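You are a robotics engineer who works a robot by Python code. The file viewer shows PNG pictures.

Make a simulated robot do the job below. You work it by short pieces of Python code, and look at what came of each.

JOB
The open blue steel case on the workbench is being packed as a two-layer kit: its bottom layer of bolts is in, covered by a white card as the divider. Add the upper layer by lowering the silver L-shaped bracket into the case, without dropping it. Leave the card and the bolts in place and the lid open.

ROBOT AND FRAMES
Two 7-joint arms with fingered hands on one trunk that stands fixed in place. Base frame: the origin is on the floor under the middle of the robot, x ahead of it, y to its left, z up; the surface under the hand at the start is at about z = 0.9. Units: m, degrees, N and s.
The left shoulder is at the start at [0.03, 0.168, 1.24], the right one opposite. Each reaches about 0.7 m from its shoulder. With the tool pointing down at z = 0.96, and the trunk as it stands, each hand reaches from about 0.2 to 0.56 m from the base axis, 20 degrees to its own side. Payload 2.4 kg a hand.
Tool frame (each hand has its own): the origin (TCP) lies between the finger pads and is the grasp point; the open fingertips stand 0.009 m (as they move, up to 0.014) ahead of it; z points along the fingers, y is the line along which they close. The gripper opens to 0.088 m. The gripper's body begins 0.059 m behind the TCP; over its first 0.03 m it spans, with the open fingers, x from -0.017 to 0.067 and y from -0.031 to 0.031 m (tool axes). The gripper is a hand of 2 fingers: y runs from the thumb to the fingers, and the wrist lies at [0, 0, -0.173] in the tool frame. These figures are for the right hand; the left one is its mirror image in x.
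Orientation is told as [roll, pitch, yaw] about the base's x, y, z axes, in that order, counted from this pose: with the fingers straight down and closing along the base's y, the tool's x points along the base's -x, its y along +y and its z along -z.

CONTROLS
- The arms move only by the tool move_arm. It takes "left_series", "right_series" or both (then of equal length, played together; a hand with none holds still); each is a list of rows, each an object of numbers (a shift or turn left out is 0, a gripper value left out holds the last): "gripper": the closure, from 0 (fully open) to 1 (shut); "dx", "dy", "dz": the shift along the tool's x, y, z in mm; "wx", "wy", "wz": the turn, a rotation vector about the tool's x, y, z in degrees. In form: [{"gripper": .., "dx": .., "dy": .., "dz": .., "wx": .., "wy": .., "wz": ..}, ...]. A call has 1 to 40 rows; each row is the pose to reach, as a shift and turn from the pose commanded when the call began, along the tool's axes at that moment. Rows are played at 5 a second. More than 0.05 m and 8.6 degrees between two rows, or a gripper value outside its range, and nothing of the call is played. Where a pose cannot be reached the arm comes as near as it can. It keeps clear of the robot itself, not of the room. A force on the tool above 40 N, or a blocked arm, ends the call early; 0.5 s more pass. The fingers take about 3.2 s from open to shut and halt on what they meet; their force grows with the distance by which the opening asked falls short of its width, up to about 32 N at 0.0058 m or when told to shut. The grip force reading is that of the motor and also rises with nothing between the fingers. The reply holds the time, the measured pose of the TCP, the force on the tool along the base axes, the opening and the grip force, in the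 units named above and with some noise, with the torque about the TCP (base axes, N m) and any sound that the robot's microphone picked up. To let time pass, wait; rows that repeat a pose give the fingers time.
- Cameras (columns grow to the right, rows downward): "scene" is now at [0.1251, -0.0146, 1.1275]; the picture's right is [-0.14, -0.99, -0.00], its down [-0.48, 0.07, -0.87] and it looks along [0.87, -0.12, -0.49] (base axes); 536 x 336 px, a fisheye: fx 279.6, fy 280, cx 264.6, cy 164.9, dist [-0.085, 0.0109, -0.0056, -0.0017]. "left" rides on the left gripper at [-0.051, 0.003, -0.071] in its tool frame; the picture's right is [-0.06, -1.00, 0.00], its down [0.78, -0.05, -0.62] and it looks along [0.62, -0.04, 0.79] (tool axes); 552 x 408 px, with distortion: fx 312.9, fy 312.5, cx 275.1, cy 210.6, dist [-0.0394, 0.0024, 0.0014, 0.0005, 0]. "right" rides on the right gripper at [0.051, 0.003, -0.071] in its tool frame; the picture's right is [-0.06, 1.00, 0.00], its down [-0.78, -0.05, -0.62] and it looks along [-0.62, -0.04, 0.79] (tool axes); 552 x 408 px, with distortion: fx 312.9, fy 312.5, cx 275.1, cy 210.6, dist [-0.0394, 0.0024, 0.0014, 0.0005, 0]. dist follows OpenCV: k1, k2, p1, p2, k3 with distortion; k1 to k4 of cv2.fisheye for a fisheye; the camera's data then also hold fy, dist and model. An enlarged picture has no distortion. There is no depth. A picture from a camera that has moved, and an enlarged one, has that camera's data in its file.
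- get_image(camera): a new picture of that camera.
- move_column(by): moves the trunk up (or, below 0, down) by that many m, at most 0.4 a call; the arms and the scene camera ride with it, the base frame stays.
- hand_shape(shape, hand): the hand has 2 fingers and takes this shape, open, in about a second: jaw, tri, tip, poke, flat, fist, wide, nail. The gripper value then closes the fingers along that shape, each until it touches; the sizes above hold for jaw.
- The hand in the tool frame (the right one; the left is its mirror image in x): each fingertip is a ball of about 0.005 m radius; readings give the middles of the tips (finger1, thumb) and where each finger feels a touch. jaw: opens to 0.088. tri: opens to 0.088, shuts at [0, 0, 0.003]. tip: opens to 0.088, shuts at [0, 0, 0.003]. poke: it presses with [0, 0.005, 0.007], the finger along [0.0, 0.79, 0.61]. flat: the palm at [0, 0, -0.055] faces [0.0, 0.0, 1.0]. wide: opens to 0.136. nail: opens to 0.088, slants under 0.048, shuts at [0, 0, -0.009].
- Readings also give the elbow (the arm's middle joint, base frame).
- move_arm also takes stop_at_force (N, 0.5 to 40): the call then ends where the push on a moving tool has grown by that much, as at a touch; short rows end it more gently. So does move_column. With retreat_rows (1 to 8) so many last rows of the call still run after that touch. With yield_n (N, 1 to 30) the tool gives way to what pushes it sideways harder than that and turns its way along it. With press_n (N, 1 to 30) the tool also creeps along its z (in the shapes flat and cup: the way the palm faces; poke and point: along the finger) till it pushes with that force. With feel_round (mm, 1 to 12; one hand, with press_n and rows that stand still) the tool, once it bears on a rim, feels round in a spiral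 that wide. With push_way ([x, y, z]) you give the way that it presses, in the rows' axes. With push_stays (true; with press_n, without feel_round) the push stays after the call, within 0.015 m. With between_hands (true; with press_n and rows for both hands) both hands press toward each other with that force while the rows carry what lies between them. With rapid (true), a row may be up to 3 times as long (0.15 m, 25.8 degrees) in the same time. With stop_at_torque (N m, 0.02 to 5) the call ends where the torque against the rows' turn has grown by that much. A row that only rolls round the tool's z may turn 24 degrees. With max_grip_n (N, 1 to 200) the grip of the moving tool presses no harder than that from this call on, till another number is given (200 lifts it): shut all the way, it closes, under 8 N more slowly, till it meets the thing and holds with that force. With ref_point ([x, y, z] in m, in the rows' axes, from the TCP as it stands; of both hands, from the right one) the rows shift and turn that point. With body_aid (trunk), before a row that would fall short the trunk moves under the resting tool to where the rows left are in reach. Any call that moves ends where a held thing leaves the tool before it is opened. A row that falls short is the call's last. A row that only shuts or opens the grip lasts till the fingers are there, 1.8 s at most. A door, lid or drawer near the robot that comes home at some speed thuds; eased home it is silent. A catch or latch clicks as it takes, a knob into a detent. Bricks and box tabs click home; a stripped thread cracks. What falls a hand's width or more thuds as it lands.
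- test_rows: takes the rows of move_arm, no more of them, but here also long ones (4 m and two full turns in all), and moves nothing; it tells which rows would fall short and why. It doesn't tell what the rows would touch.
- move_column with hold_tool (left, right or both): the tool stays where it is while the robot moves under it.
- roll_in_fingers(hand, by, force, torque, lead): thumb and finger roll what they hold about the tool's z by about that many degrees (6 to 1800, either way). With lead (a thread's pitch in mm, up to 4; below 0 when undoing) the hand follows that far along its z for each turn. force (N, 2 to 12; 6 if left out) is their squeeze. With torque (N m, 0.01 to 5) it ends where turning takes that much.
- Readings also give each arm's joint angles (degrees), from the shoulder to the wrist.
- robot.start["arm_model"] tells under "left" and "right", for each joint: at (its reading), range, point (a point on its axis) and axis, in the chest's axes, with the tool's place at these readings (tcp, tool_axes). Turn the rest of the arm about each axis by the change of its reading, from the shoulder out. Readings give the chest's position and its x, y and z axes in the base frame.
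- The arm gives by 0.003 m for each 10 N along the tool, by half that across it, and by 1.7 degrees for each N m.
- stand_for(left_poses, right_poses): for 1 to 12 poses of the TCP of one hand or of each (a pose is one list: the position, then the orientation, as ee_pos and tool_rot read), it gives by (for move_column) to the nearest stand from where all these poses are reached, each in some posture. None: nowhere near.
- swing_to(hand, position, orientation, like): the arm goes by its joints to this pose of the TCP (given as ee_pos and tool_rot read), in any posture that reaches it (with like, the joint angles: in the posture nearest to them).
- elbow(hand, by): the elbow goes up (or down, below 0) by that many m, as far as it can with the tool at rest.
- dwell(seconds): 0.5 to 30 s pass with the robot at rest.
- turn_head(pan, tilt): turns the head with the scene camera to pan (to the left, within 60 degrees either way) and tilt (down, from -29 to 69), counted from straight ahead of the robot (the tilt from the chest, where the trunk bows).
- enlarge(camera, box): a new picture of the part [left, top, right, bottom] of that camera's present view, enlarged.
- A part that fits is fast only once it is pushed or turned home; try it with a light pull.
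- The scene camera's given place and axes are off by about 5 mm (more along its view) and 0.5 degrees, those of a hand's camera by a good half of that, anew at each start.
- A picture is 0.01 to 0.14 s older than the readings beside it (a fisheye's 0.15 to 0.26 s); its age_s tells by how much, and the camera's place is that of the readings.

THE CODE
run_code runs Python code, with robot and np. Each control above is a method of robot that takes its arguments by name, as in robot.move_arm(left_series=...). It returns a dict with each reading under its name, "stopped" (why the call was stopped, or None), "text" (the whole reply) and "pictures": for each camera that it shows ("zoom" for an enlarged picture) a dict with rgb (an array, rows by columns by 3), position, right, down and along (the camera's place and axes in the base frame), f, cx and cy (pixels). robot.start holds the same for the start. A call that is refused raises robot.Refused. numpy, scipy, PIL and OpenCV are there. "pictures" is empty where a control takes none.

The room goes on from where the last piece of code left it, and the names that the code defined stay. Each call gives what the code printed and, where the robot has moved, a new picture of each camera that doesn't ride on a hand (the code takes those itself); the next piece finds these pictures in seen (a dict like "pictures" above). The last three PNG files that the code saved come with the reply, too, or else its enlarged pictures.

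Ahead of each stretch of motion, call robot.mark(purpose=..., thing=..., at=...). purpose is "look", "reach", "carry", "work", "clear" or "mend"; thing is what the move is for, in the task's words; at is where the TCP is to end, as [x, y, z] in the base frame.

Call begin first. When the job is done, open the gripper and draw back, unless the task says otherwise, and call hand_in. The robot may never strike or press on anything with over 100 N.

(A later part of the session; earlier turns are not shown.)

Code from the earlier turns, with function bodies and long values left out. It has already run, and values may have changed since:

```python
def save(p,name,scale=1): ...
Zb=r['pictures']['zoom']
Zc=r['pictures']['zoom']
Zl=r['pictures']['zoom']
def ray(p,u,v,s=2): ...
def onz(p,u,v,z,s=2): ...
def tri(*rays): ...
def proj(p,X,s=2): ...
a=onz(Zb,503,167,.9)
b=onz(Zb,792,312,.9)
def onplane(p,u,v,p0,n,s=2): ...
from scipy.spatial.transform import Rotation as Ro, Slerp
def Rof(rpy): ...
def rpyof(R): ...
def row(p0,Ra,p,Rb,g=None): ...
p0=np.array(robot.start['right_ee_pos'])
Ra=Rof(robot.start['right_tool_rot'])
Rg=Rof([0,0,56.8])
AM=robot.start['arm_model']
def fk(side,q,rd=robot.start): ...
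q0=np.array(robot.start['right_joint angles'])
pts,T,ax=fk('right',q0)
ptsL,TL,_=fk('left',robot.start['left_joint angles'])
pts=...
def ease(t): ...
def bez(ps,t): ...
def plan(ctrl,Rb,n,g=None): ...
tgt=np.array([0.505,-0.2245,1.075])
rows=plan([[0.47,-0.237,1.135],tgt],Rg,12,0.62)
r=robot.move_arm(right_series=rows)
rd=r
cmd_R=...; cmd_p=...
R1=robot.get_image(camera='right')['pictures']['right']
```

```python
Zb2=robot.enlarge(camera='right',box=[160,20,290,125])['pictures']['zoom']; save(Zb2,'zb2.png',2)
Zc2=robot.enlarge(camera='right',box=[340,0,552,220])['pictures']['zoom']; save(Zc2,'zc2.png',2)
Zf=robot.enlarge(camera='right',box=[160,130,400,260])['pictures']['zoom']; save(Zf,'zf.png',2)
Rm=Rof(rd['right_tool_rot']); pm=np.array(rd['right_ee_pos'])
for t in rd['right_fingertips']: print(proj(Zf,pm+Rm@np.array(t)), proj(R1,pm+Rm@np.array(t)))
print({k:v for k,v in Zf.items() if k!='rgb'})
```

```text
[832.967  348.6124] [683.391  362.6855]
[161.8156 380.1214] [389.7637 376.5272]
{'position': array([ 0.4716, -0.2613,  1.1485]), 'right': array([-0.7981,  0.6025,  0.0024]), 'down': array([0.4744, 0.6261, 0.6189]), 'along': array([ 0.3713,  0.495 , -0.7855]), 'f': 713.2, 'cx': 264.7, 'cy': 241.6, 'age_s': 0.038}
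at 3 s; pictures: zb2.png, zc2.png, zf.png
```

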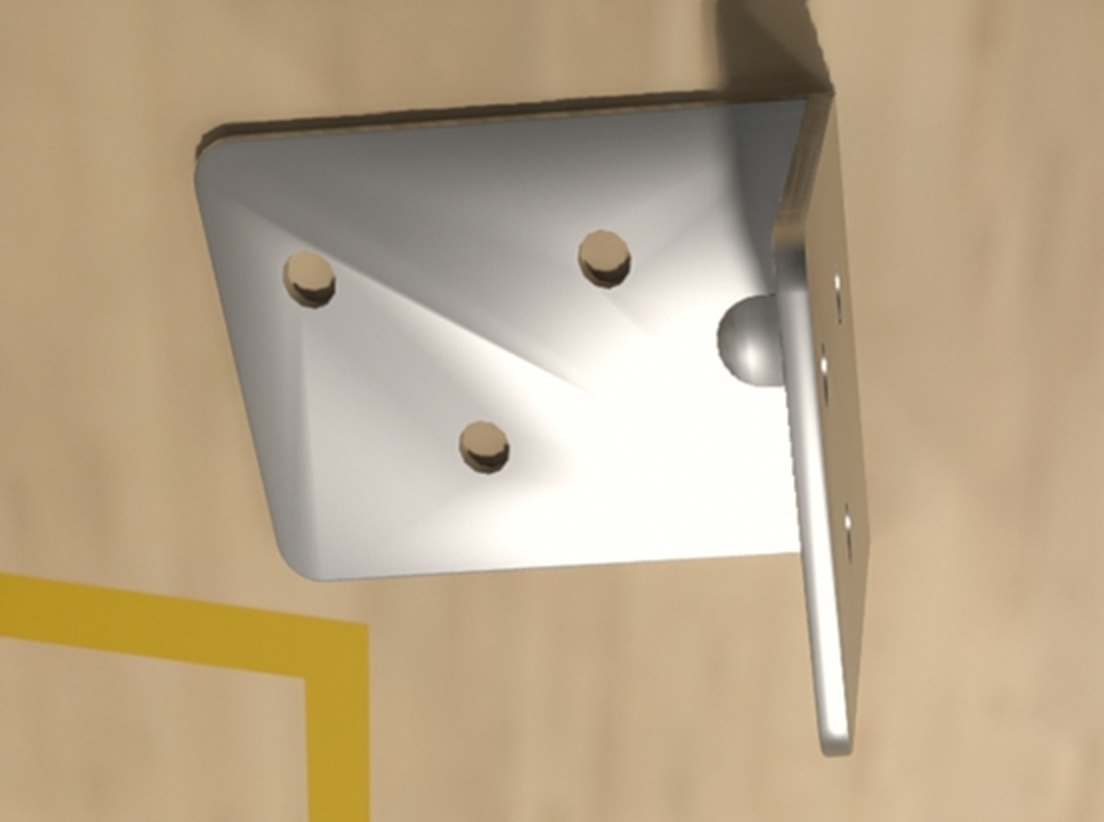

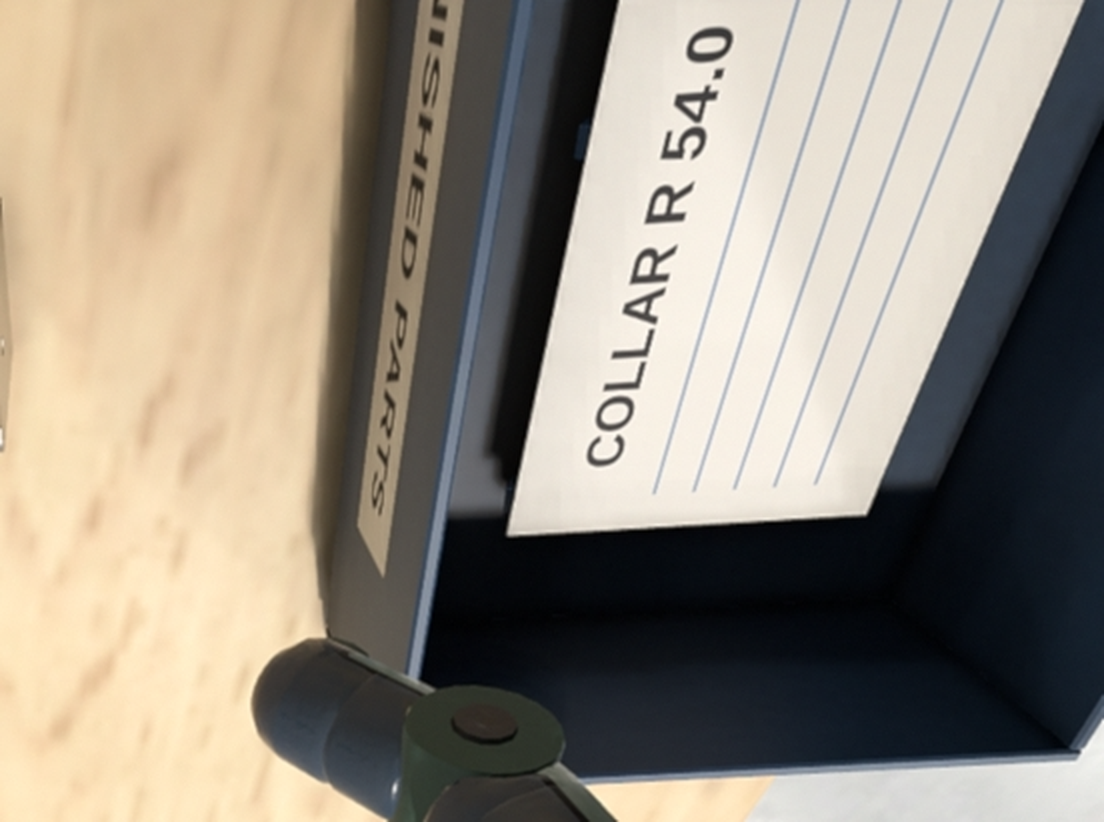

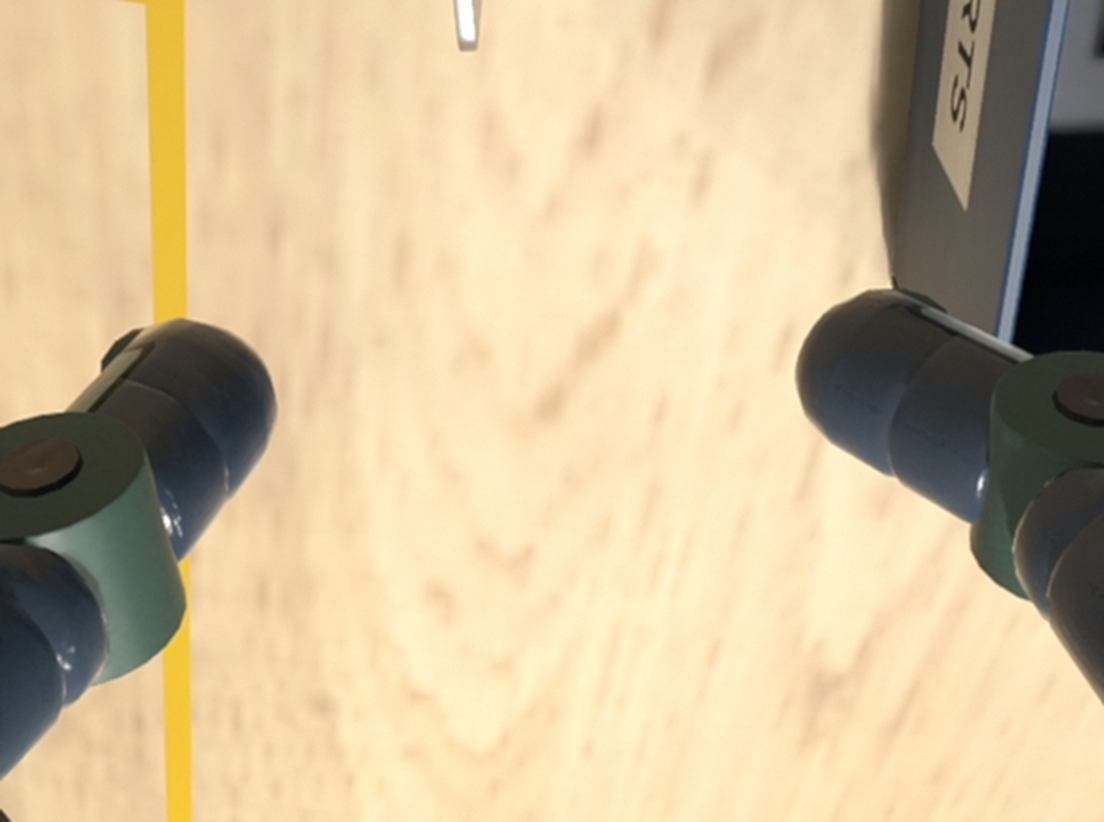

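```python
from scipy.optimize import least_squares
def corr(p,x):
    M=np.array([p['right'],p['down'],p['along']]).T
    M2=M@Ro.from_rotvec(np.radians(x[3:6])).as_matrix()
    q=dict(p); q['position']=np.array(p['position'])+M@x[:3]/1000; q['right'],q['down'],q['along']=M2.T
    return q
obs={'bendA':[('r',Zb,503,167),('r',Zb2,833,92)],
 'bendB':[('r',Zb,792,312),('r',Zb2,870,543)],
 'h1':[('r',Zb,478,362),('r',Zb2,604,259)],
 'h2':[('r',Zb,343,524),('r',Zb2,309,279)],
 'h3':[('r',Zb,519,498),('r',Zb2,484,447)],
 'u1':[('r',Zb,618,329),('r',Zb2,838,298)],
 'u2':[('r',Zb,656,494),('r',Zb2,825,372)],
 'u3':[('r',Zb,759,470),('r',Zb2,849,534)],
 'yel':[('r',Zb,558,627),('r',Zb2,368,624)],
 'yel2':[('r',Zb,555,686),('r',Zb2,305,679)],
 'cardB':[('r',Zc,803,420),('r',Zc2,867,515)],
 'cardC':[('r',Zc,591,634),('r',Zc2,507,536)],
 'cardA':[('r',Zc,455,158),('l',Zl,641,251)],
 'cardD':[('r',Zc,260,431),('l',Zl,839,45)],
 'rimFR':[('r',Zc,101,531),('l',Zl,1096,44)],
 'rimHLin':[('r',Zc,1094,441),('r',Zc2,1071,749),('l',Zl,233,14)],
}
def solve(x,ret=False):
    res=[];out={}
    for k,os_ in obs.items():
        cs=[(corr(p,x[:6] if c=='r' else x[6:]),u,v) for c,p,u,v in os_]
        rs=[ray(*c) for c in cs]; X,e=tri(*rs); out[k]=(X,np.round(np.array(e)*1000,1))
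        for o,d in rs: res+=list(np.cross(X-o,d)*1000/0.5)
    Zq=corr(Zf,x[:6])
    for t,uv in zip(rd['right_fingertips'],[(877,372),(196,400)]):
        res+=list((proj(Zq,pm+Rm@np.array(t))-uv)/8)
    res+=list(x/np.array([3,3,4,.3,.3,.3]*2))
    return out if ret else np.array(res)
s=least_squares(solve,np.zeros(12)); xc=s.x; print(xc,s.cost)
out=solve(xc,True)
for k,v in out.items(): print(k,*v)
```

```text
[-2.6695 -2.0514  1.3465 -0.4315  0.2151  0.2589 -4.0751 -0.64    4.144
 -0.0422 -0.332  -0.0719] 10.466282623348222
bendA [ 0.5009 -0.2395  0.9006] [0.1 0.1]
bendB [ 0.5229 -0.206   0.901 ] [0.2 0.2]
h1 [ 0.5264 -0.2419  0.9028] [0.1 0.1]
h2 [ 0.5496 -0.2574  0.9028] [0.2 0.2]
h3 [ 0.5471 -0.2366  0.9027] [0.1 0.1]
u1 [ 0.508  -0.2293  0.9222] [0.2 0.2]
u2 [ 0.5076 -0.2299  0.9507] [0.1 0.1]
u3 [ 0.5166 -0.2163  0.9368] [0.1 0.1]
yel [ 0.5693 -0.231   0.9011] [0.2 0.2]
yel2 [ 0.5784 -0.2311  0.9019] [0.2 0.2]
cardB [ 0.3928 -0.0743  0.9247] [0.5 0.5]
cardC [ 0.4565 -0.1154  0.9237] [0.1 0.1]
cardA [ 0.3235 -0.1804  0.9233] [0.1 0.1]
cardD [ 0.387  -0.2219  0.9225] [0.1 0.1]
rimFR [ 0.3937 -0.2687  0.9655] [0.1 0.1]
rimHLin [ 0.3864 -0.0302  0.9663] [0.9 1.  0.1]
at 3 s; pictures: none, as the robot has not moved
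```

```python
A_=out['bendA'][0]; B_=out['bendB'][0]
ub=B_-A_; ub[2]=0; ub/=np.linalg.norm(ub); vb=np.array([ub[1],-ub[0],0]); print(np.degrees(np.arctan2(ub[1],ub[0])))
G=(A_+B_)/2+0.00125*vb; G[2]=0.946; print(G)
cmd_p=np.array(rd['right_ee_pos'])
rows=plan([[G[0],G[1],1.02],[G[0],G[1],0.985],G],Rg,9)
t=robot.test_rows(right_series=rows)['text']; print(t)
assert t.startswith('every row')
robot.mark(purpose='reach',thing='silver L-shaped bracket',at=[float(v) for v in G])
r=robot.move_arm(right_series=rows); print(r['text']); rd=r
cmd_p=G.copy()
R2=robot.get_image(camera='right')['pictures']['right']; save(R2,'r2.png',2)
R2c=corr(R2,xc[:6]); print([proj(R2c,X) for X in [A_,B_,A_+[0,0,.06],B_+[0,0,.06]]])
```

```text
56.7648103450211
[ 0.513  -0.2234  0.946 ]
every row is in reach
right fingertips at the last pose, as now bent (base frame): [[0.494, -0.212, 0.944], [0.53, -0.236, 0.944]]
time_s: 5.5
left_ee_pos: [0.3566, -0.0314, 1.2118]
left_tool_rot: [0.0, 0.1, 0.0]
left_wrist_force: [-0.5, 0.1, 0.6]
left_ft_torque: [-0.02, 0.02, -0.03]
left_opening: 0.088
left_gripper_force: 0.0
left_shape: jaw
left_fingertips: [[-0.0006, 0.0491, 0.0033], [-0.0001, -0.0499, 0.0033]]
left_joint angles: [100.2, 10.7, -68.8, 90.5, -81.4, 112.4, -7.1]
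left_elbow: [0.2968, 0.1928, 1.2887]
right_ee_pos: [0.5117, -0.2248, 0.949]
right_tool_rot: [0.2, 0.1, 56.6]
right_wrist_force: [0.8, 0.1, -0.8]
right_ft_torque: [0.0, 0.01, -0.02]
right_opening: 0.033
right_gripper_force: 0.0
right_shape: jaw
right_fingertips: [[-0.0001, 0.0216, 0.003], [0.0, -0.0216, 0.0033]]
right_joint angles: [74.9, 30.1, -80.6, 50.0, -101.8, 80.7, 52.9]
right_elbow: [0.2679, -0.2803, 1.1719]
right joints allow a turn about the tool's z of: [120.0, -220.0]
trunk travel left (down, up): [-0.469, 0.381]
chest position: [0.0154, -0.0005, 1.2407]
chest axes: [[0.9991, 0.0, -0.0427], [0.0, 1.0, 0.0008], [0.0427, -0.0008, 0.9991]]
head pan, tilt: [-8.0, 28.9]
[array([548.334, 152.151]), array([560.7316, 342.3047]), array([552.5608, 313.5901]), array([570.3317, 561.0198])]
at 6 s; pictures: scene, r2.png
```

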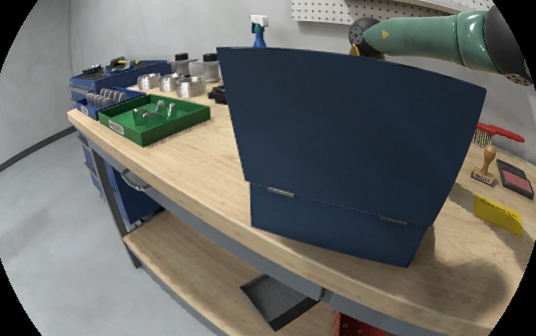

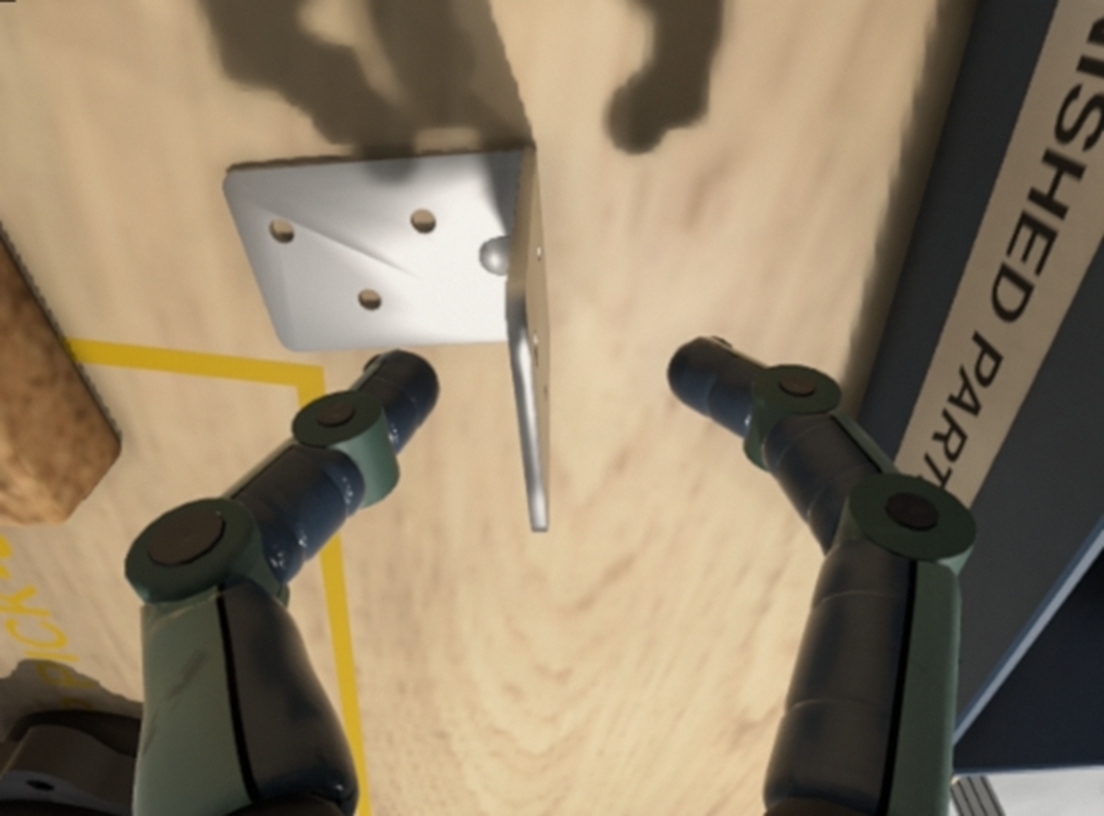

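```python
Zb3=robot.enlarge(camera='right',box=[100,60,390,275])['pictures']['zoom']; save(Zb3,'zb3.png',2)
print(Zb3['position'],R2['position'])
Z3=corr(Zb3,xc[:6])
for k in ['bendA','h1','h2','h3','u1','u2','u3','yel','yel2']: print(k,proj(Z3,out[k][0]))
for k,uv in dict(bendA=(536,145),h1=(423,221),h2=(282,230),h3=(370,299),yel=(323,367)).items():
    d=onz(R2c,*uv,out[k][0][2])-out[k][0]; print(k,d@ub,d@vb)
```

```text
[ 0.4806 -0.2634  1.0211] [ 0.4806 -0.2634  1.0211]
bendA [664.7397  70.0927]
h1 [451.2162 214.8566]
h2 [180.3202 231.4032]
h3 [348.618  362.5421]
u1 [672.5852 287.0213]
u2 [676.4774 455.5236]
u3 [685.2969 527.4671]
yel [257.9223 488.5623]
yel2 [206.6535 528.5769]
bendA -0.0013967601291509032 0.0021342445712305303
h1 -0.0016262738055781486 0.0019196974545412607
h2 -0.0018023042117387667 0.0013091282640981688
h3 -0.001968763106925193 0.0015554962590760845
yel -0.00207203760758428 0.0013411988306833717
at 6 s; pictures: zb3.png
```

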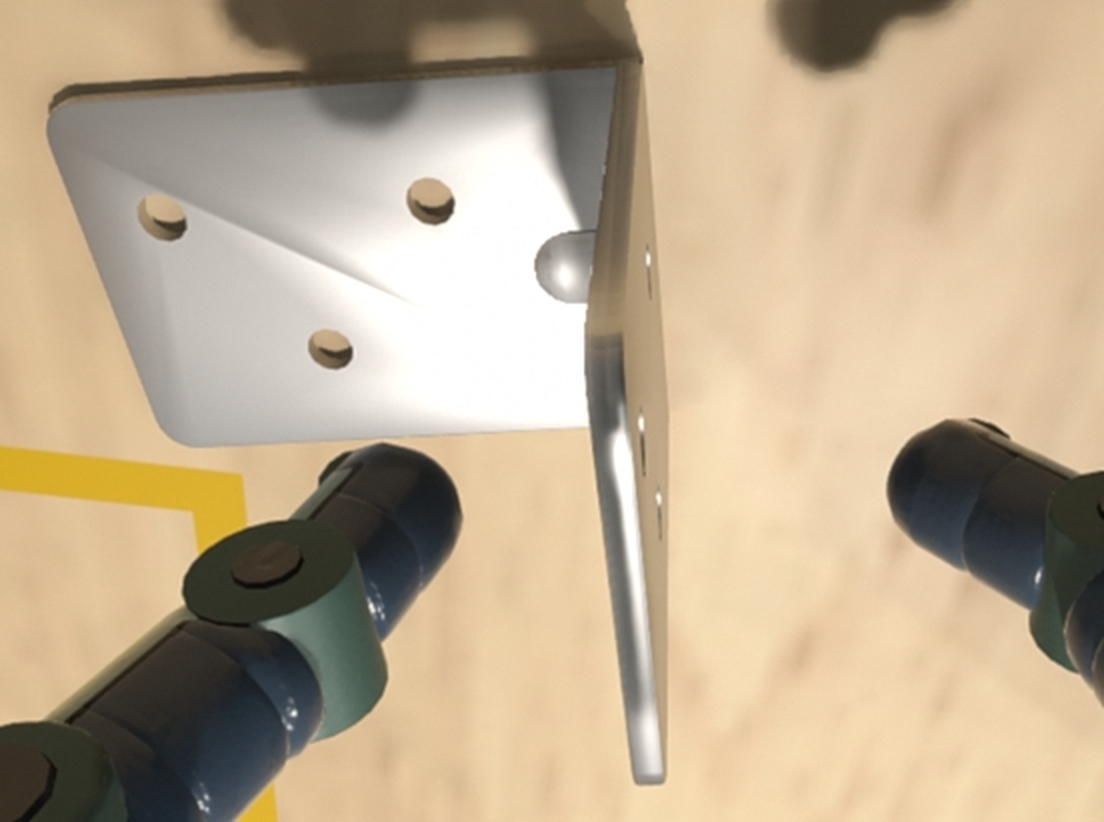

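```python
robot.mark(purpose='reach',thing='silver L-shaped bracket',at=[0.514,-0.226,0.946])
rows=[dict(dy=-2.9,dz=3,gripper=0.68),dict(dy=-2.9,dz=3,gripper=1.0)]
r=robot.move_arm(right_series=rows); print(r['text']); rd=r
R3=robot.get_image(camera='right')['pictures']['right']; save(R3,'r3.png',2)
```

```text
time_s: 7.2
left_ee_pos: [0.3568, -0.0314, 1.2117]
left_tool_rot: [0.0, 0.1, 0.0]
left_wrist_force: [-0.1, 0.1, -0.4]
left_ft_torque: [0.0, -0.03, 0.01]
left_opening: 0.088
left_gripper_force: 0.0
left_shape: jaw
left_fingertips: [[-0.0006, 0.0491, 0.0033], [-0.0001, -0.0499, 0.0033]]
left_joint angles: [100.2, 10.7, -68.8, 90.5, -81.4, 112.4, -7.1]
left_elbow: [0.2968, 0.1928, 1.2887]
right_ee_pos: [0.5145, -0.2257, 0.9443]
right_tool_rot: [0.2, 0.1, 56.6]
right_wrist_force: [0.9, 0.4, 0.8]
right_ft_torque: [0.0, 0.01, -0.02]
right_opening: 0.0
right_gripper_force: 32.6
right_shape: jaw
right_fingertips: [[-0.0002, 0.0036, 0.0031], [-0.0004, -0.0042, 0.0015]]
right_touch: [[-0.0002, 0.0014, 0.0027], [0.0, -0.0008, 0.002]]
right_joint angles: [74.7, 29.0, -80.6, 47.1, -101.7, 80.1, 51.3]
right_elbow: [0.2676, -0.2735, 1.1686]
right joints allow a turn about the tool's z of: [120.0, -220.0]
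trunk travel left (down, up): [-0.469, 0.381]
chest position: [0.0155, -0.0006, 1.2407]
chest axes: [[0.9991, 0.0, -0.0427], [0.0, 1.0, 0.0009], [0.0427, -0.0009, 0.9991]]
head pan, tilt: [-8.0, 28.9]
at 7 s; pictures: scene, r3.png
```

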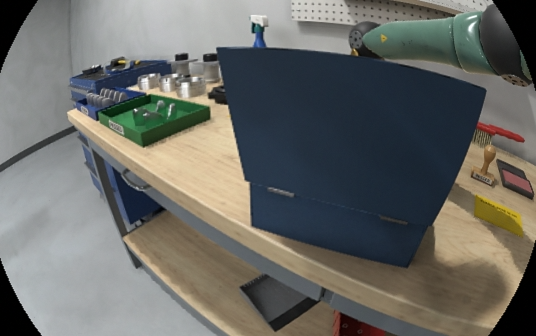

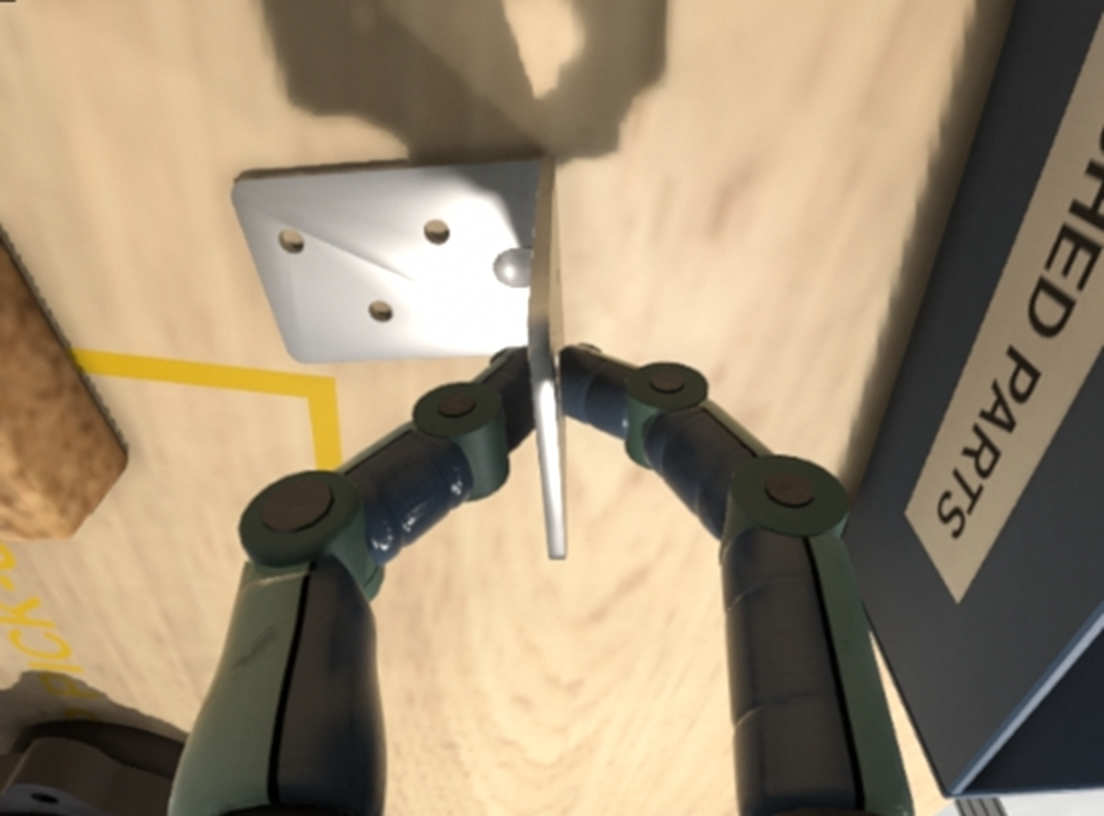

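```python
Gp=np.array([0.5143,-0.2257,0.945]); cmd_p=Gp.copy(); cmd_R=Rof([0.2,0.1,56.6]); Rg=cmd_R.copy()
Cc=np.mean([out['card'+k][0] for k in 'ABCD'],0); print('card centre',Cc)
place=Cc-0.022*vb; place[2]=Cc[2]+(Gp[2]-0.9005); print('place',place)
top=Gp-0.03*vb+[0,0,0.09]
rows=plan([Gp+[0,0,0.04],Gp+[0,0,0.08],top],Rg,8)
t=robot.test_rows(right_series=rows)['text']; print(t)
assert t.startswith('every row')
robot.mark(purpose='carry',thing='silver L-shaped bracket',at=[float(v) for v in place])
r=robot.move_arm(right_series=rows); print(r['text'][r['text'].find('right_ee_pos'):],r['stopped']); rd=r
cmd_p=top.copy()
R4=robot.get_image(camera='right')['pictures']['right']; save(R4,'r4.png',2)
```

```text
card centre [ 0.39   -0.148   0.9235]
place [ 0.3716 -0.1359  0.968 ]
every row is in reach
right fingertips at the last pose, as now bent (base frame): [[0.486, -0.208, 1.031], [0.492, -0.211, 1.032]]
right_ee_pos: [0.4884, -0.2095, 1.0341]
right_tool_rot: [0.2, 0.1, 56.6]
right_wrist_force: [-0.3, 0.2, 0.0]
right_ft_torque: [0.02, 0.02, -0.03]
right_opening: 0.0029
right_gripper_force: 32.1
right_shape: jaw
right_fingertips: [[0.0002, 0.0046, 0.003], [0.0002, -0.0001, 0.0005]]
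right_touch: [[0.0004, 0.0033, 0.0024], [-0.0001, 0.0023, 0.0011]]
right_joint angles: [82.0, 38.3, -78.6, 70.5, -99.2, 92.0, 64.6]
right_elbow: [0.2549, -0.314, 1.2065]
right joints allow a turn about the tool's z of: [110.0, -230.0]
trunk travel left (down, up): [-0.469, 0.381]
chest position: [0.0153, -0.0007, 1.2407]
chest axes: [[0.9991, 0.0, -0.0426], [0.0, 1.0, 0.0009], [0.0426, -0.0009, 0.9991]]
head pan, tilt: [-8.0, 28.9] None
at 9 s; pictures: scene, r4.png
```

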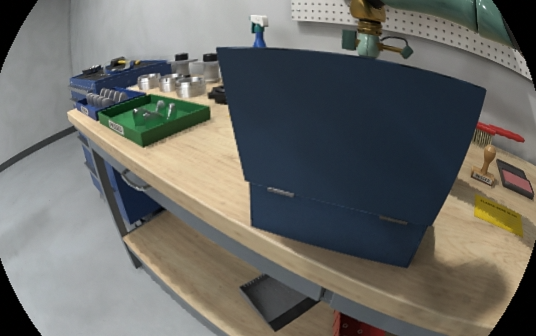

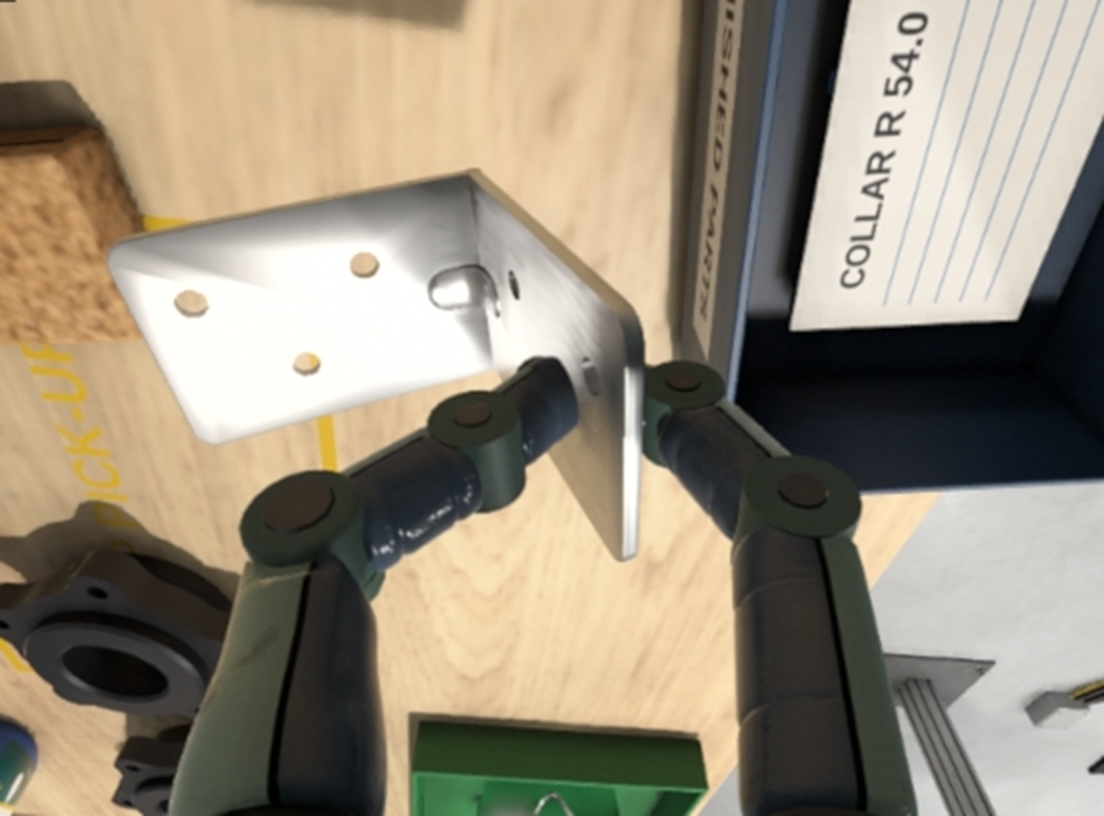

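```python
rr=robot.enlarge(camera='right',box=[45,70,355,295]); Zb4=rr['pictures']['zoom']; save(Zb4,'zb4.png',2); print(rr['text'])
Zb5=robot.enlarge(camera='right',box=[230,140,370,290])['pictures']['zoom']; save(Zb5,'zb5.png',2)
Mb=np.array([ub,-vb,[0,0,1]]).T  # bracket axes: width, toward lid, up
Ob=(A_+B_)/2; Ob[2]=0.9005
model={k:Mb.T@(out[k][0]-Ob) for k in ['bendA','bendB','h1','h2','h3','u1','u2','u3']}
for k,v in model.items(): print(k,v*1000)
```

```text
1.73 times; it has an f, cx and cy of its own
bendA [-20.0268  -0.       0.0612]
bendB [20.0268  0.      0.5444]
h1 [ -8.1649 -22.6029   2.3108]
h2 [ -8.3806 -50.5403   2.317 ]
h3 [  7.6667 -36.9772   2.237 ]
u1 [-7.683  -0.3104 21.7176]
u2 [-8.3587 -0.3612 50.1574]
u3 [ 7.9863 -0.3916 36.3107]
at 9 s; pictures: zb4.png, zb5.png
```

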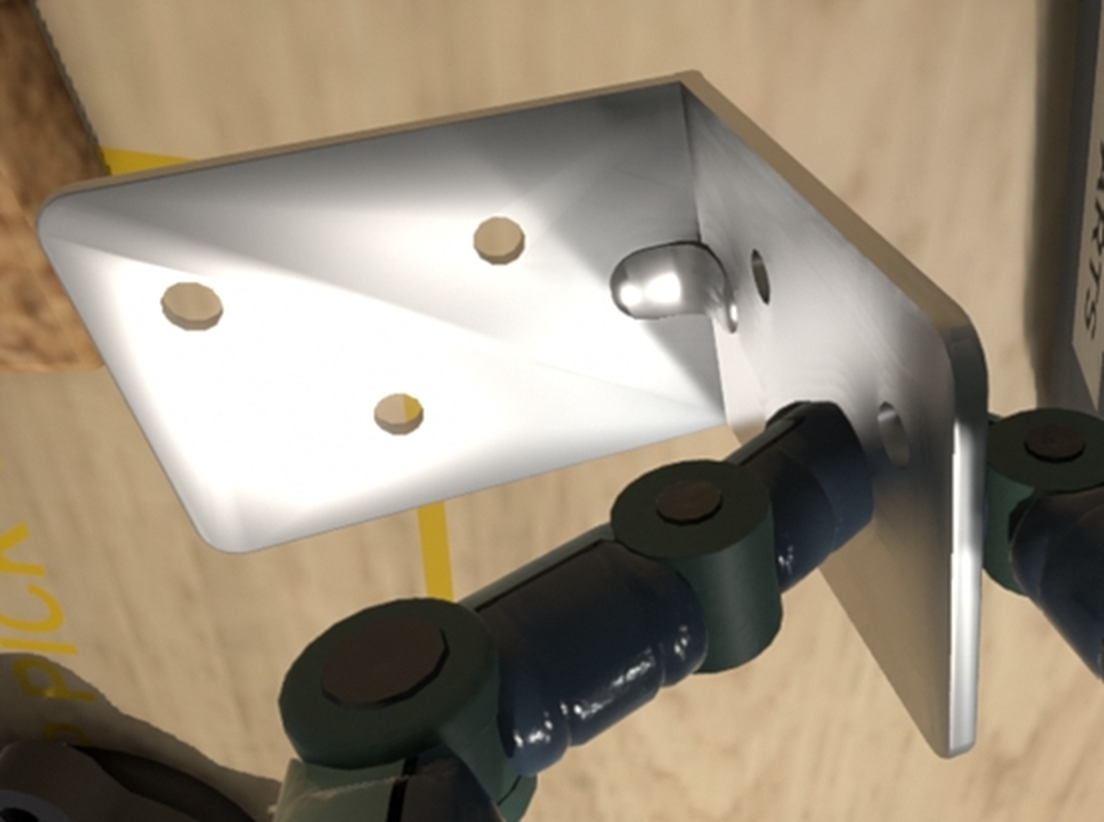

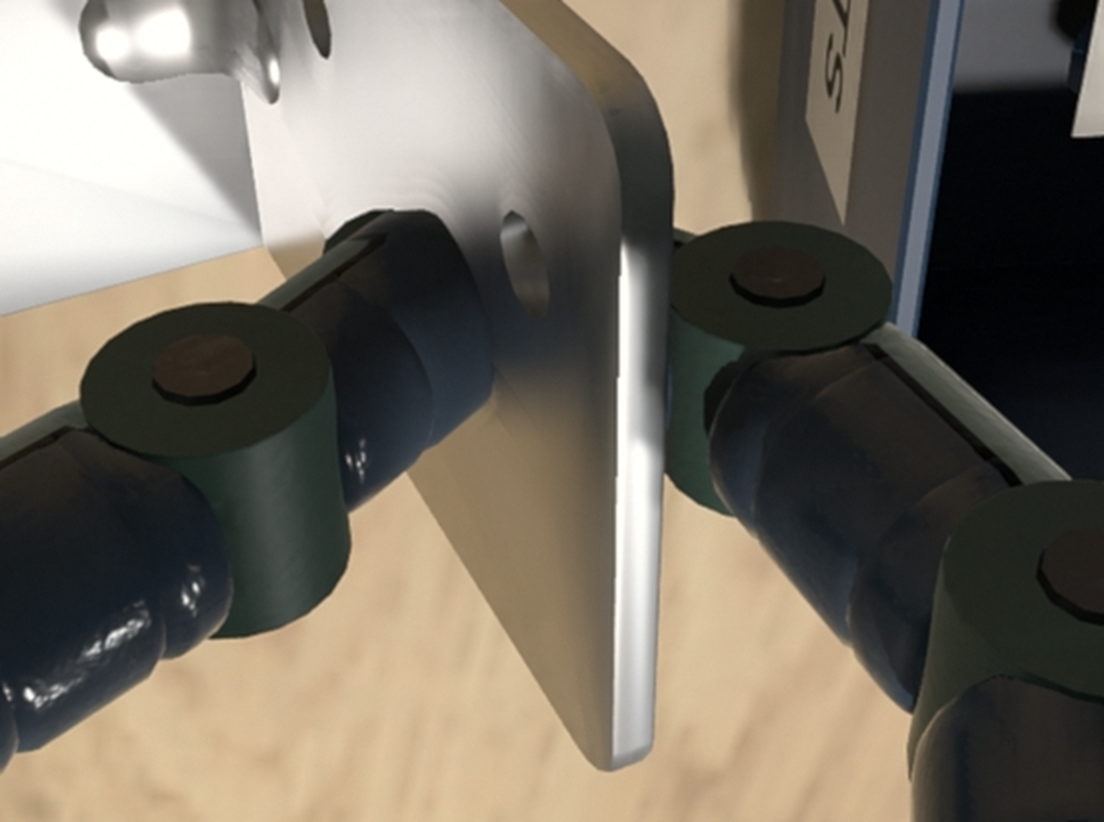

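```python
MP=dict(h1=[-8,-22.3,2.3],h2=[-8,-50.3,2.3],h3=[8,-36.5,2.3],u1i=[-8,-2.4,22],u2i=[-8,-2.4,50.2],inA=[-20,-2.4,2.3],inB=[20,-2.4,2.3],bendA=[-20,0,0])
def fitpose(p,uvs,X0,Rinit):
    pc=corr(p,xc[:6])
    def f(x):
        R=Ro.from_rotvec(x[3:]).as_matrix()@Rinit
        return np.concatenate([proj(pc,X0+x[:3]+R@(np.array(MP[k])/1000))-uv for k,uv in uvs.items()])
    s=least_squares(f,np.zeros(6)); 
    return X0+s.x[:3],Ro.from_rotvec(s.x[3:]).as_matrix()@Rinit,np.sqrt(np.mean(s.fun**2))
pm4=np.array(rd['right_ee_pos']); Rm4=Rof(rd['right_tool_rot'])
Xb,Rb,e=fitpose(Zb4,dict(h1=(499,240),h2=(191,305),h3=(398,414),u1i=(761,277),u2i=(893,434),inA=(680,83),inB=(725,422)),pm4-[0,0,.045],Mb)
print(Xb,e,'rot in bracket axes',Mb.T@Ro.from_matrix(Rb@Mb.T).as_rotvec(degrees=True))
Xt=Rm4.T@(Xb-pm4); Rt=Rm4.T@Rb; print('origin in tool',Xt,'tcp in bracket',Rb.T@(pm4-Xb))
X3,R3b,e=fitpose(R3,dict(h1=(436,232),h2=(291,241),h3=(380,311),bendA=(554,155),inA=(538,161)),Ob,Mb); print(X3,e,Mb.T@Ro.from_matrix(R3b@Mb.T).as_rotvec(degrees=True))
# wanted: bracket level, bend 22 mm to the lid side of the card's centre
Ow=Cc-0.024*vb
Rp=Mb@Rt.T; Pp=Ow-Rp@Xt; print(Pp,rpyof(Rp),'wrist',Pp+Rp@[0,0,-.173])
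over=Pp+[0,0,0.065]
print(robot.test_rows(right_series=[row(cmd_p,cmd_R,over,Rp),row(cmd_p,cmd_R,Pp,Rp)])['text'])
```

```text
[ 0.4987 -0.2161  0.9918] 1.784512672630859 rot in bracket axes [-22.0845   0.1281  -0.8194]
origin in tool [-0.0003 -0.0124  0.0423] tcp in bracket [-0.0003 -0.0046  0.0438]
[ 0.5145 -0.2256  0.901 ] 0.6140069530835771 [ 2.2579  1.2222 -0.4821]
[ 0.3735 -0.1376  0.9674] [22.2835 -0.1263 57.4246] wrist [ 0.4286 -0.1732  1.1274]
every row is in reach
right fingertips at the last pose, as now bent (base frame): [[0.368, -0.135, 0.965], [0.373, -0.138, 0.966]]
at 9 s; pictures: scene
```

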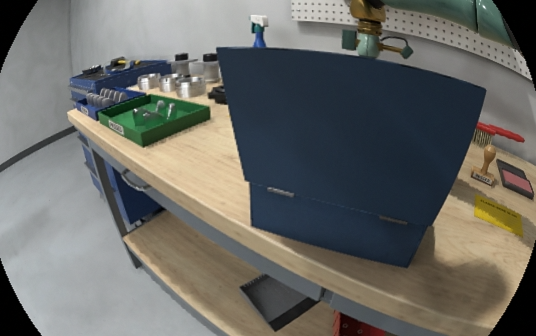

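```python
pre=Pp+[0,0,0.016]
ctrl=[np.r_[(Pp+0.05*vb)[:2],1.052],np.r_[Pp[:2],1.06],np.r_[Pp[:2],1.03],pre]
n=14
rows=plan(ctrl,Rp,n)
# roll done by 3/4 of the way
sl=Slerp([0,1],Ro.from_matrix([cmd_R,Rp])); rows=[]
for i in range(n):
    p=bez([cmd_p]+ctrl,ease((i+1)/n)); R=sl(ease(min(1,(i+1)/(n-3)))).as_matrix(); rows.append(row(cmd_p,cmd_R,p,R))
    c=[p+R@(Xt+Rt@np.array(m)) for m in [[0,0,0],[0,-.06,0]]]
    print(i,[(round(float((x-Cc)@vb),3),round(float(x[2]),3)) for x in c])
    lo=min(x[2] for x in c); v0,v1=[(x-Cc)@vb for x in c]
    assert not (v0<0.085 and v1>0.055 and lo<0.98)
t=robot.test_rows(right_series=rows)['text']; print(t)
assert t.startswith('every row')
robot.mark(purpose='carry',thing='silver L-shaped bracket',at=[float(v) for v in Pp])
r=robot.move_arm(right_series=rows); print(r['text'][r['text'].find('right_ee_pos'):],r['stopped']); rd=r
cmd_p=pre.copy(); cmd_R=Rp.copy()
R5=robot.get_image(camera='right')['pictures']['right']; save(R5,'r5.png',2)
L5=robot.get_image(camera='left')['pictures']['left']; save(L5,'l5.png',2)
Zb6=robot.enlarge(camera='right',box=[45,70,355,295])['pictures']['zoom']; save(Zb6,'zb6.png',2)
```

```text
0 [(0.123, 0.994), (0.179, 1.016)]
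1 [(0.109, 0.996), (0.165, 1.017)]
2 [(0.088, 0.999), (0.145, 1.018)]
3 [(0.064, 1.002), (0.122, 1.018)]
4 [(0.041, 1.004), (0.099, 1.017)]
5 [(0.019, 1.004), (0.078, 1.014)]
6 [(0.002, 1.0), (0.062, 1.007)]
7 [(-0.01, 0.993), (0.05, 0.998)]
8 [(-0.018, 0.984), (0.042, 0.986)]
9 [(-0.022, 0.972), (0.038, 0.973)]
10 [(-0.024, 0.96), (0.036, 0.96)]
11 [(-0.024, 0.95), (0.036, 0.95)]
12 [(-0.024, 0.942), (0.036, 0.942)]
13 [(-0.024, 0.94), (0.036, 0.94)]
every row is in reach
right fingertips at the last pose, as now bent (base frame): [[0.368, -0.135, 0.981], [0.373, -0.138, 0.982]]
right_ee_pos: [0.3737, -0.1355, 0.9824]
right_tool_rot: [22.0, -0.2, 57.4]
right_wrist_force: [-0.1, -0.9, -0.9]
right_ft_torque: [-0.02, 0.02, -0.01]
right_opening: 0.0025
right_gripper_force: 32.2
right_shape: jaw
right_fingertips: [[-0.0001, 0.0059, 0.003], [0.0002, -0.0008, -0.0004]]
right_touch: [[0.0003, 0.0039, 0.0023], [-0.0002, 0.0009, 0.0015]]
right_joint angles: [69.4, 43.0, -76.6, 90.7, -85.1, 91.8, 78.6]
right_elbow: [0.2301, -0.3307, 1.1631]
right joints allow a turn about the tool's z of: [90.0, -250.0]
trunk travel left (down, up): [-0.469, 0.381]
chest position: [0.015, -0.0006, 1.2407]
chest axes: [[0.9991, 0.0, -0.0424], [0.0, 1.0, 0.0009], [0.0424, -0.0009, 0.9991]]
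head pan, tilt: [-8.0, 28.9] None
at 12 s; pictures: scene, r5.png, l5.png, zb6.png
```

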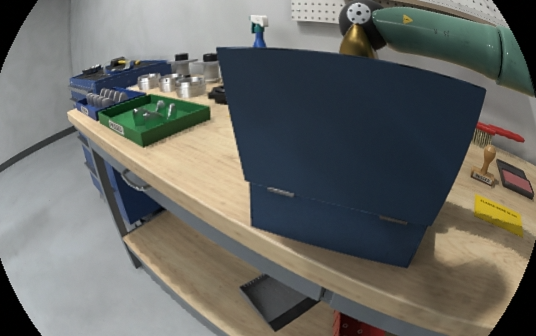

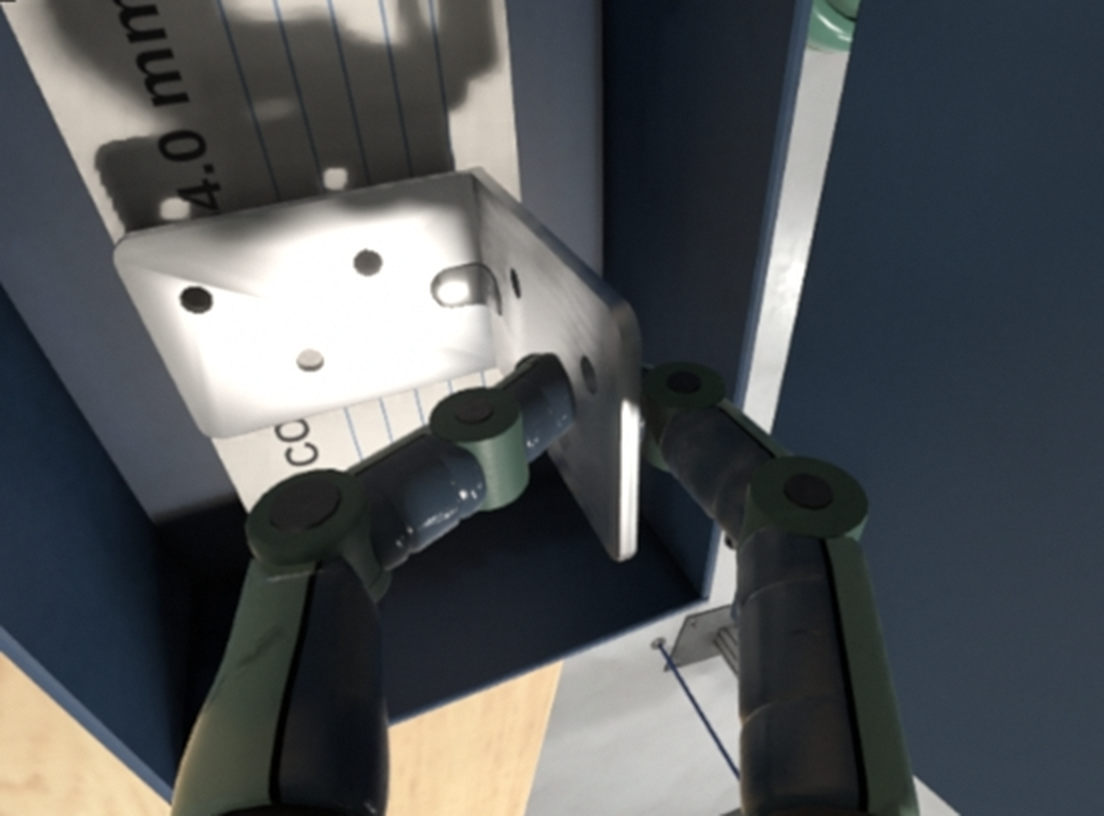

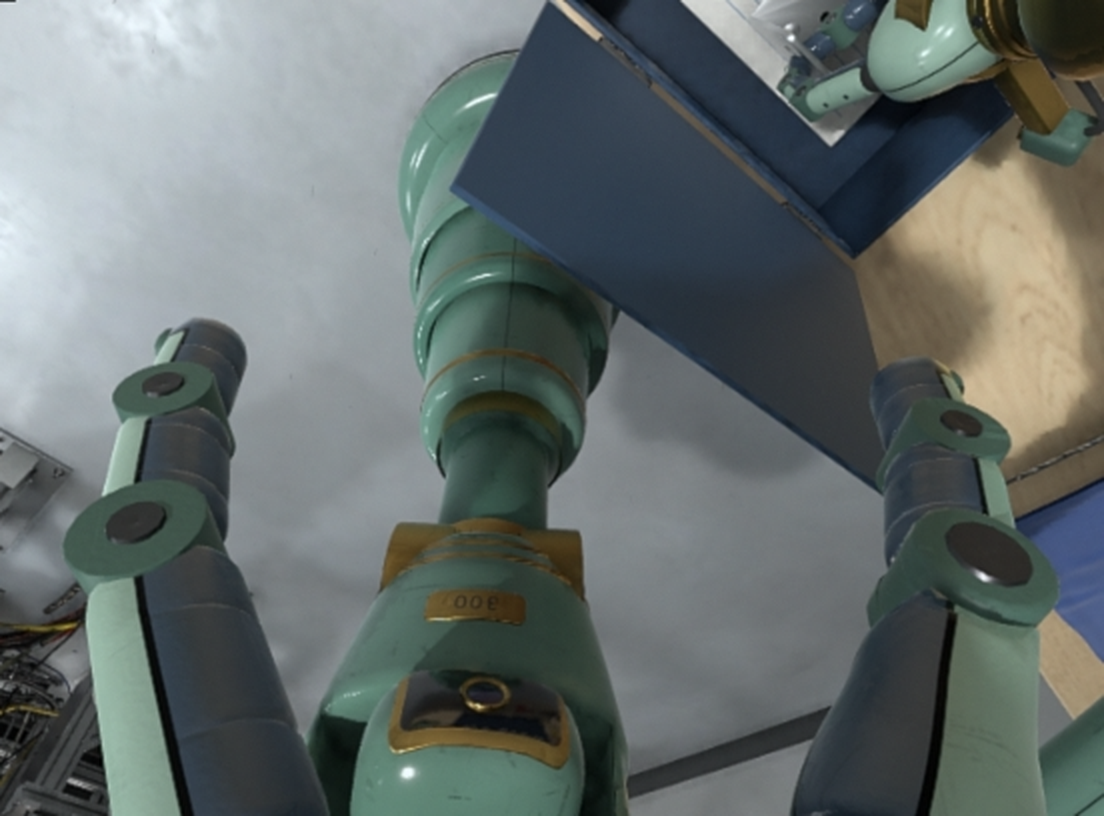

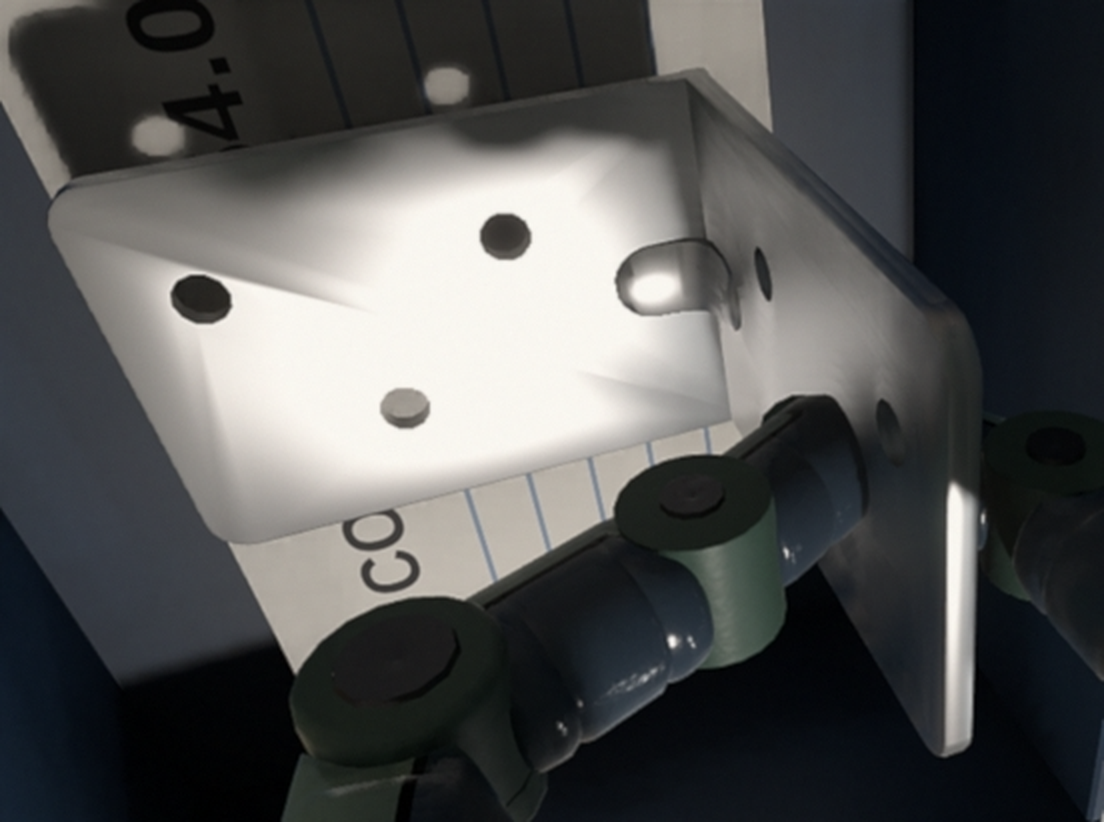

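```python
Xb6,Rb6,e=fitpose(Zb6,dict(h1=(505,236),h2=(201,299),h3=(405,409),u1i=(764,274),u2i=(890,431),inA=(688,80),inB=(731,418)),Ow+[0,0,.016],Mb)
print(Xb6,e,Mb.T@Ro.from_matrix(Rb6@Mb.T).as_rotvec(degrees=True),'rel card',Mb.T@(Xb6-Cc))
R5c=corr(R5,xc[:6]); print(R5['position'],Zb6['position'])
print('card width',np.linalg.norm(out['cardA'][0]-out['cardD'][0]),np.linalg.norm(out['cardB'][0]-out['cardC'][0]))
for z in [0.920,0.9235,0.927]:
    print(z,[round(float((onz(R5c,*uv,z)-Cc)@vb),4) for uv in [(5,10),(113,252),(247,510),(506,5),(521,195)]])
```

```text
[ 0.3703 -0.1327  0.939 ] 2.140404590847102 [ 0.8459 -0.0877  0.137 ] rel card [0.002  0.0248 0.0155]
[ 0.3661 -0.1905  1.0501] [ 0.3661 -0.1905  1.0501]
card width 0.07590824705385982 0.0758004750037192
0.92 [0.0383, 0.0394, 0.0386, -0.0382, -0.0382]
0.9235 [0.0374, 0.0384, 0.0377, -0.037, -0.037]
0.927 [0.0365, 0.0375, 0.0368, -0.0358, -0.0358]
at 12 s; pictures: none, as the robot has not moved
```

```python
Rp2=Ro.from_rotvec(np.radians(-0.8)*ub).as_matrix()@cmd_R
ds=[3,7,11,13.5,15,16,16.8,17.6,18.3,19,19.7]
rows=[row(cmd_p,cmd_R,cmd_p-[0,0,d/1000],Rp2) for d in ds]
robot.mark(purpose='carry',thing='silver L-shaped bracket',at=[0.3737,-0.136,0.9655])
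r=robot.move_arm(right_series=rows,stop_at_force=2.5); print(r['text'][r['text'].find('right_ee_pos'):],r['stopped']); rd=r
R7=robot.get_image(camera='right')['pictures']['right']; save(R7,'r7.png',2)
Zb7=robot.enlarge(camera='right',box=[45,70,355,295])['pictures']['zoom']; save(Zb7,'zb7.png',2)
```

```text
right_ee_pos: [0.3733, -0.1372, 0.9644]
right_tool_rot: [21.6, -0.4, 57.4]
right_wrist_force: [-0.6, 0.4, 0.6]
right_ft_torque: [0.0, 0.03, 0.04]
right_opening: 0.0027
right_gripper_force: 32.2
right_shape: jaw
right_fingertips: [[-0.0004, 0.0056, 0.0023], [0.0002, 0.0001, -0.0001]]
right_touch: [[-0.0004, 0.0044, 0.0022], [0.0, 0.0022, 0.001]]
right_joint angles: [67.7, 42.3, -77.4, 89.3, -86.9, 89.7, 77.3]
right_elbow: [0.2287, -0.3311, 1.1558]
right joints allow a turn about the tool's z of: [90.0, -240.0]
trunk travel left (down, up): [-0.469, 0.381]
chest position: [0.0149, -0.0006, 1.2407]
chest axes: [[0.9991, 0.0, -0.0422], [0.0, 1.0, 0.0009], [0.0422, -0.0009, 0.9991]]
head pan, tilt: [-8.0, 28.9]
stopped in row 11 (right hand): the force on the tool changed by as much as was asked; the commanded pose now lies on the row's line, as far along as the tool got stopped in row 11 (right hand): the force on the tool changed by as much as was asked; the commanded pose now lies on the row's line, as far along as the tool got
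at 15 s; pictures: scene, r7.png, zb7.png
```

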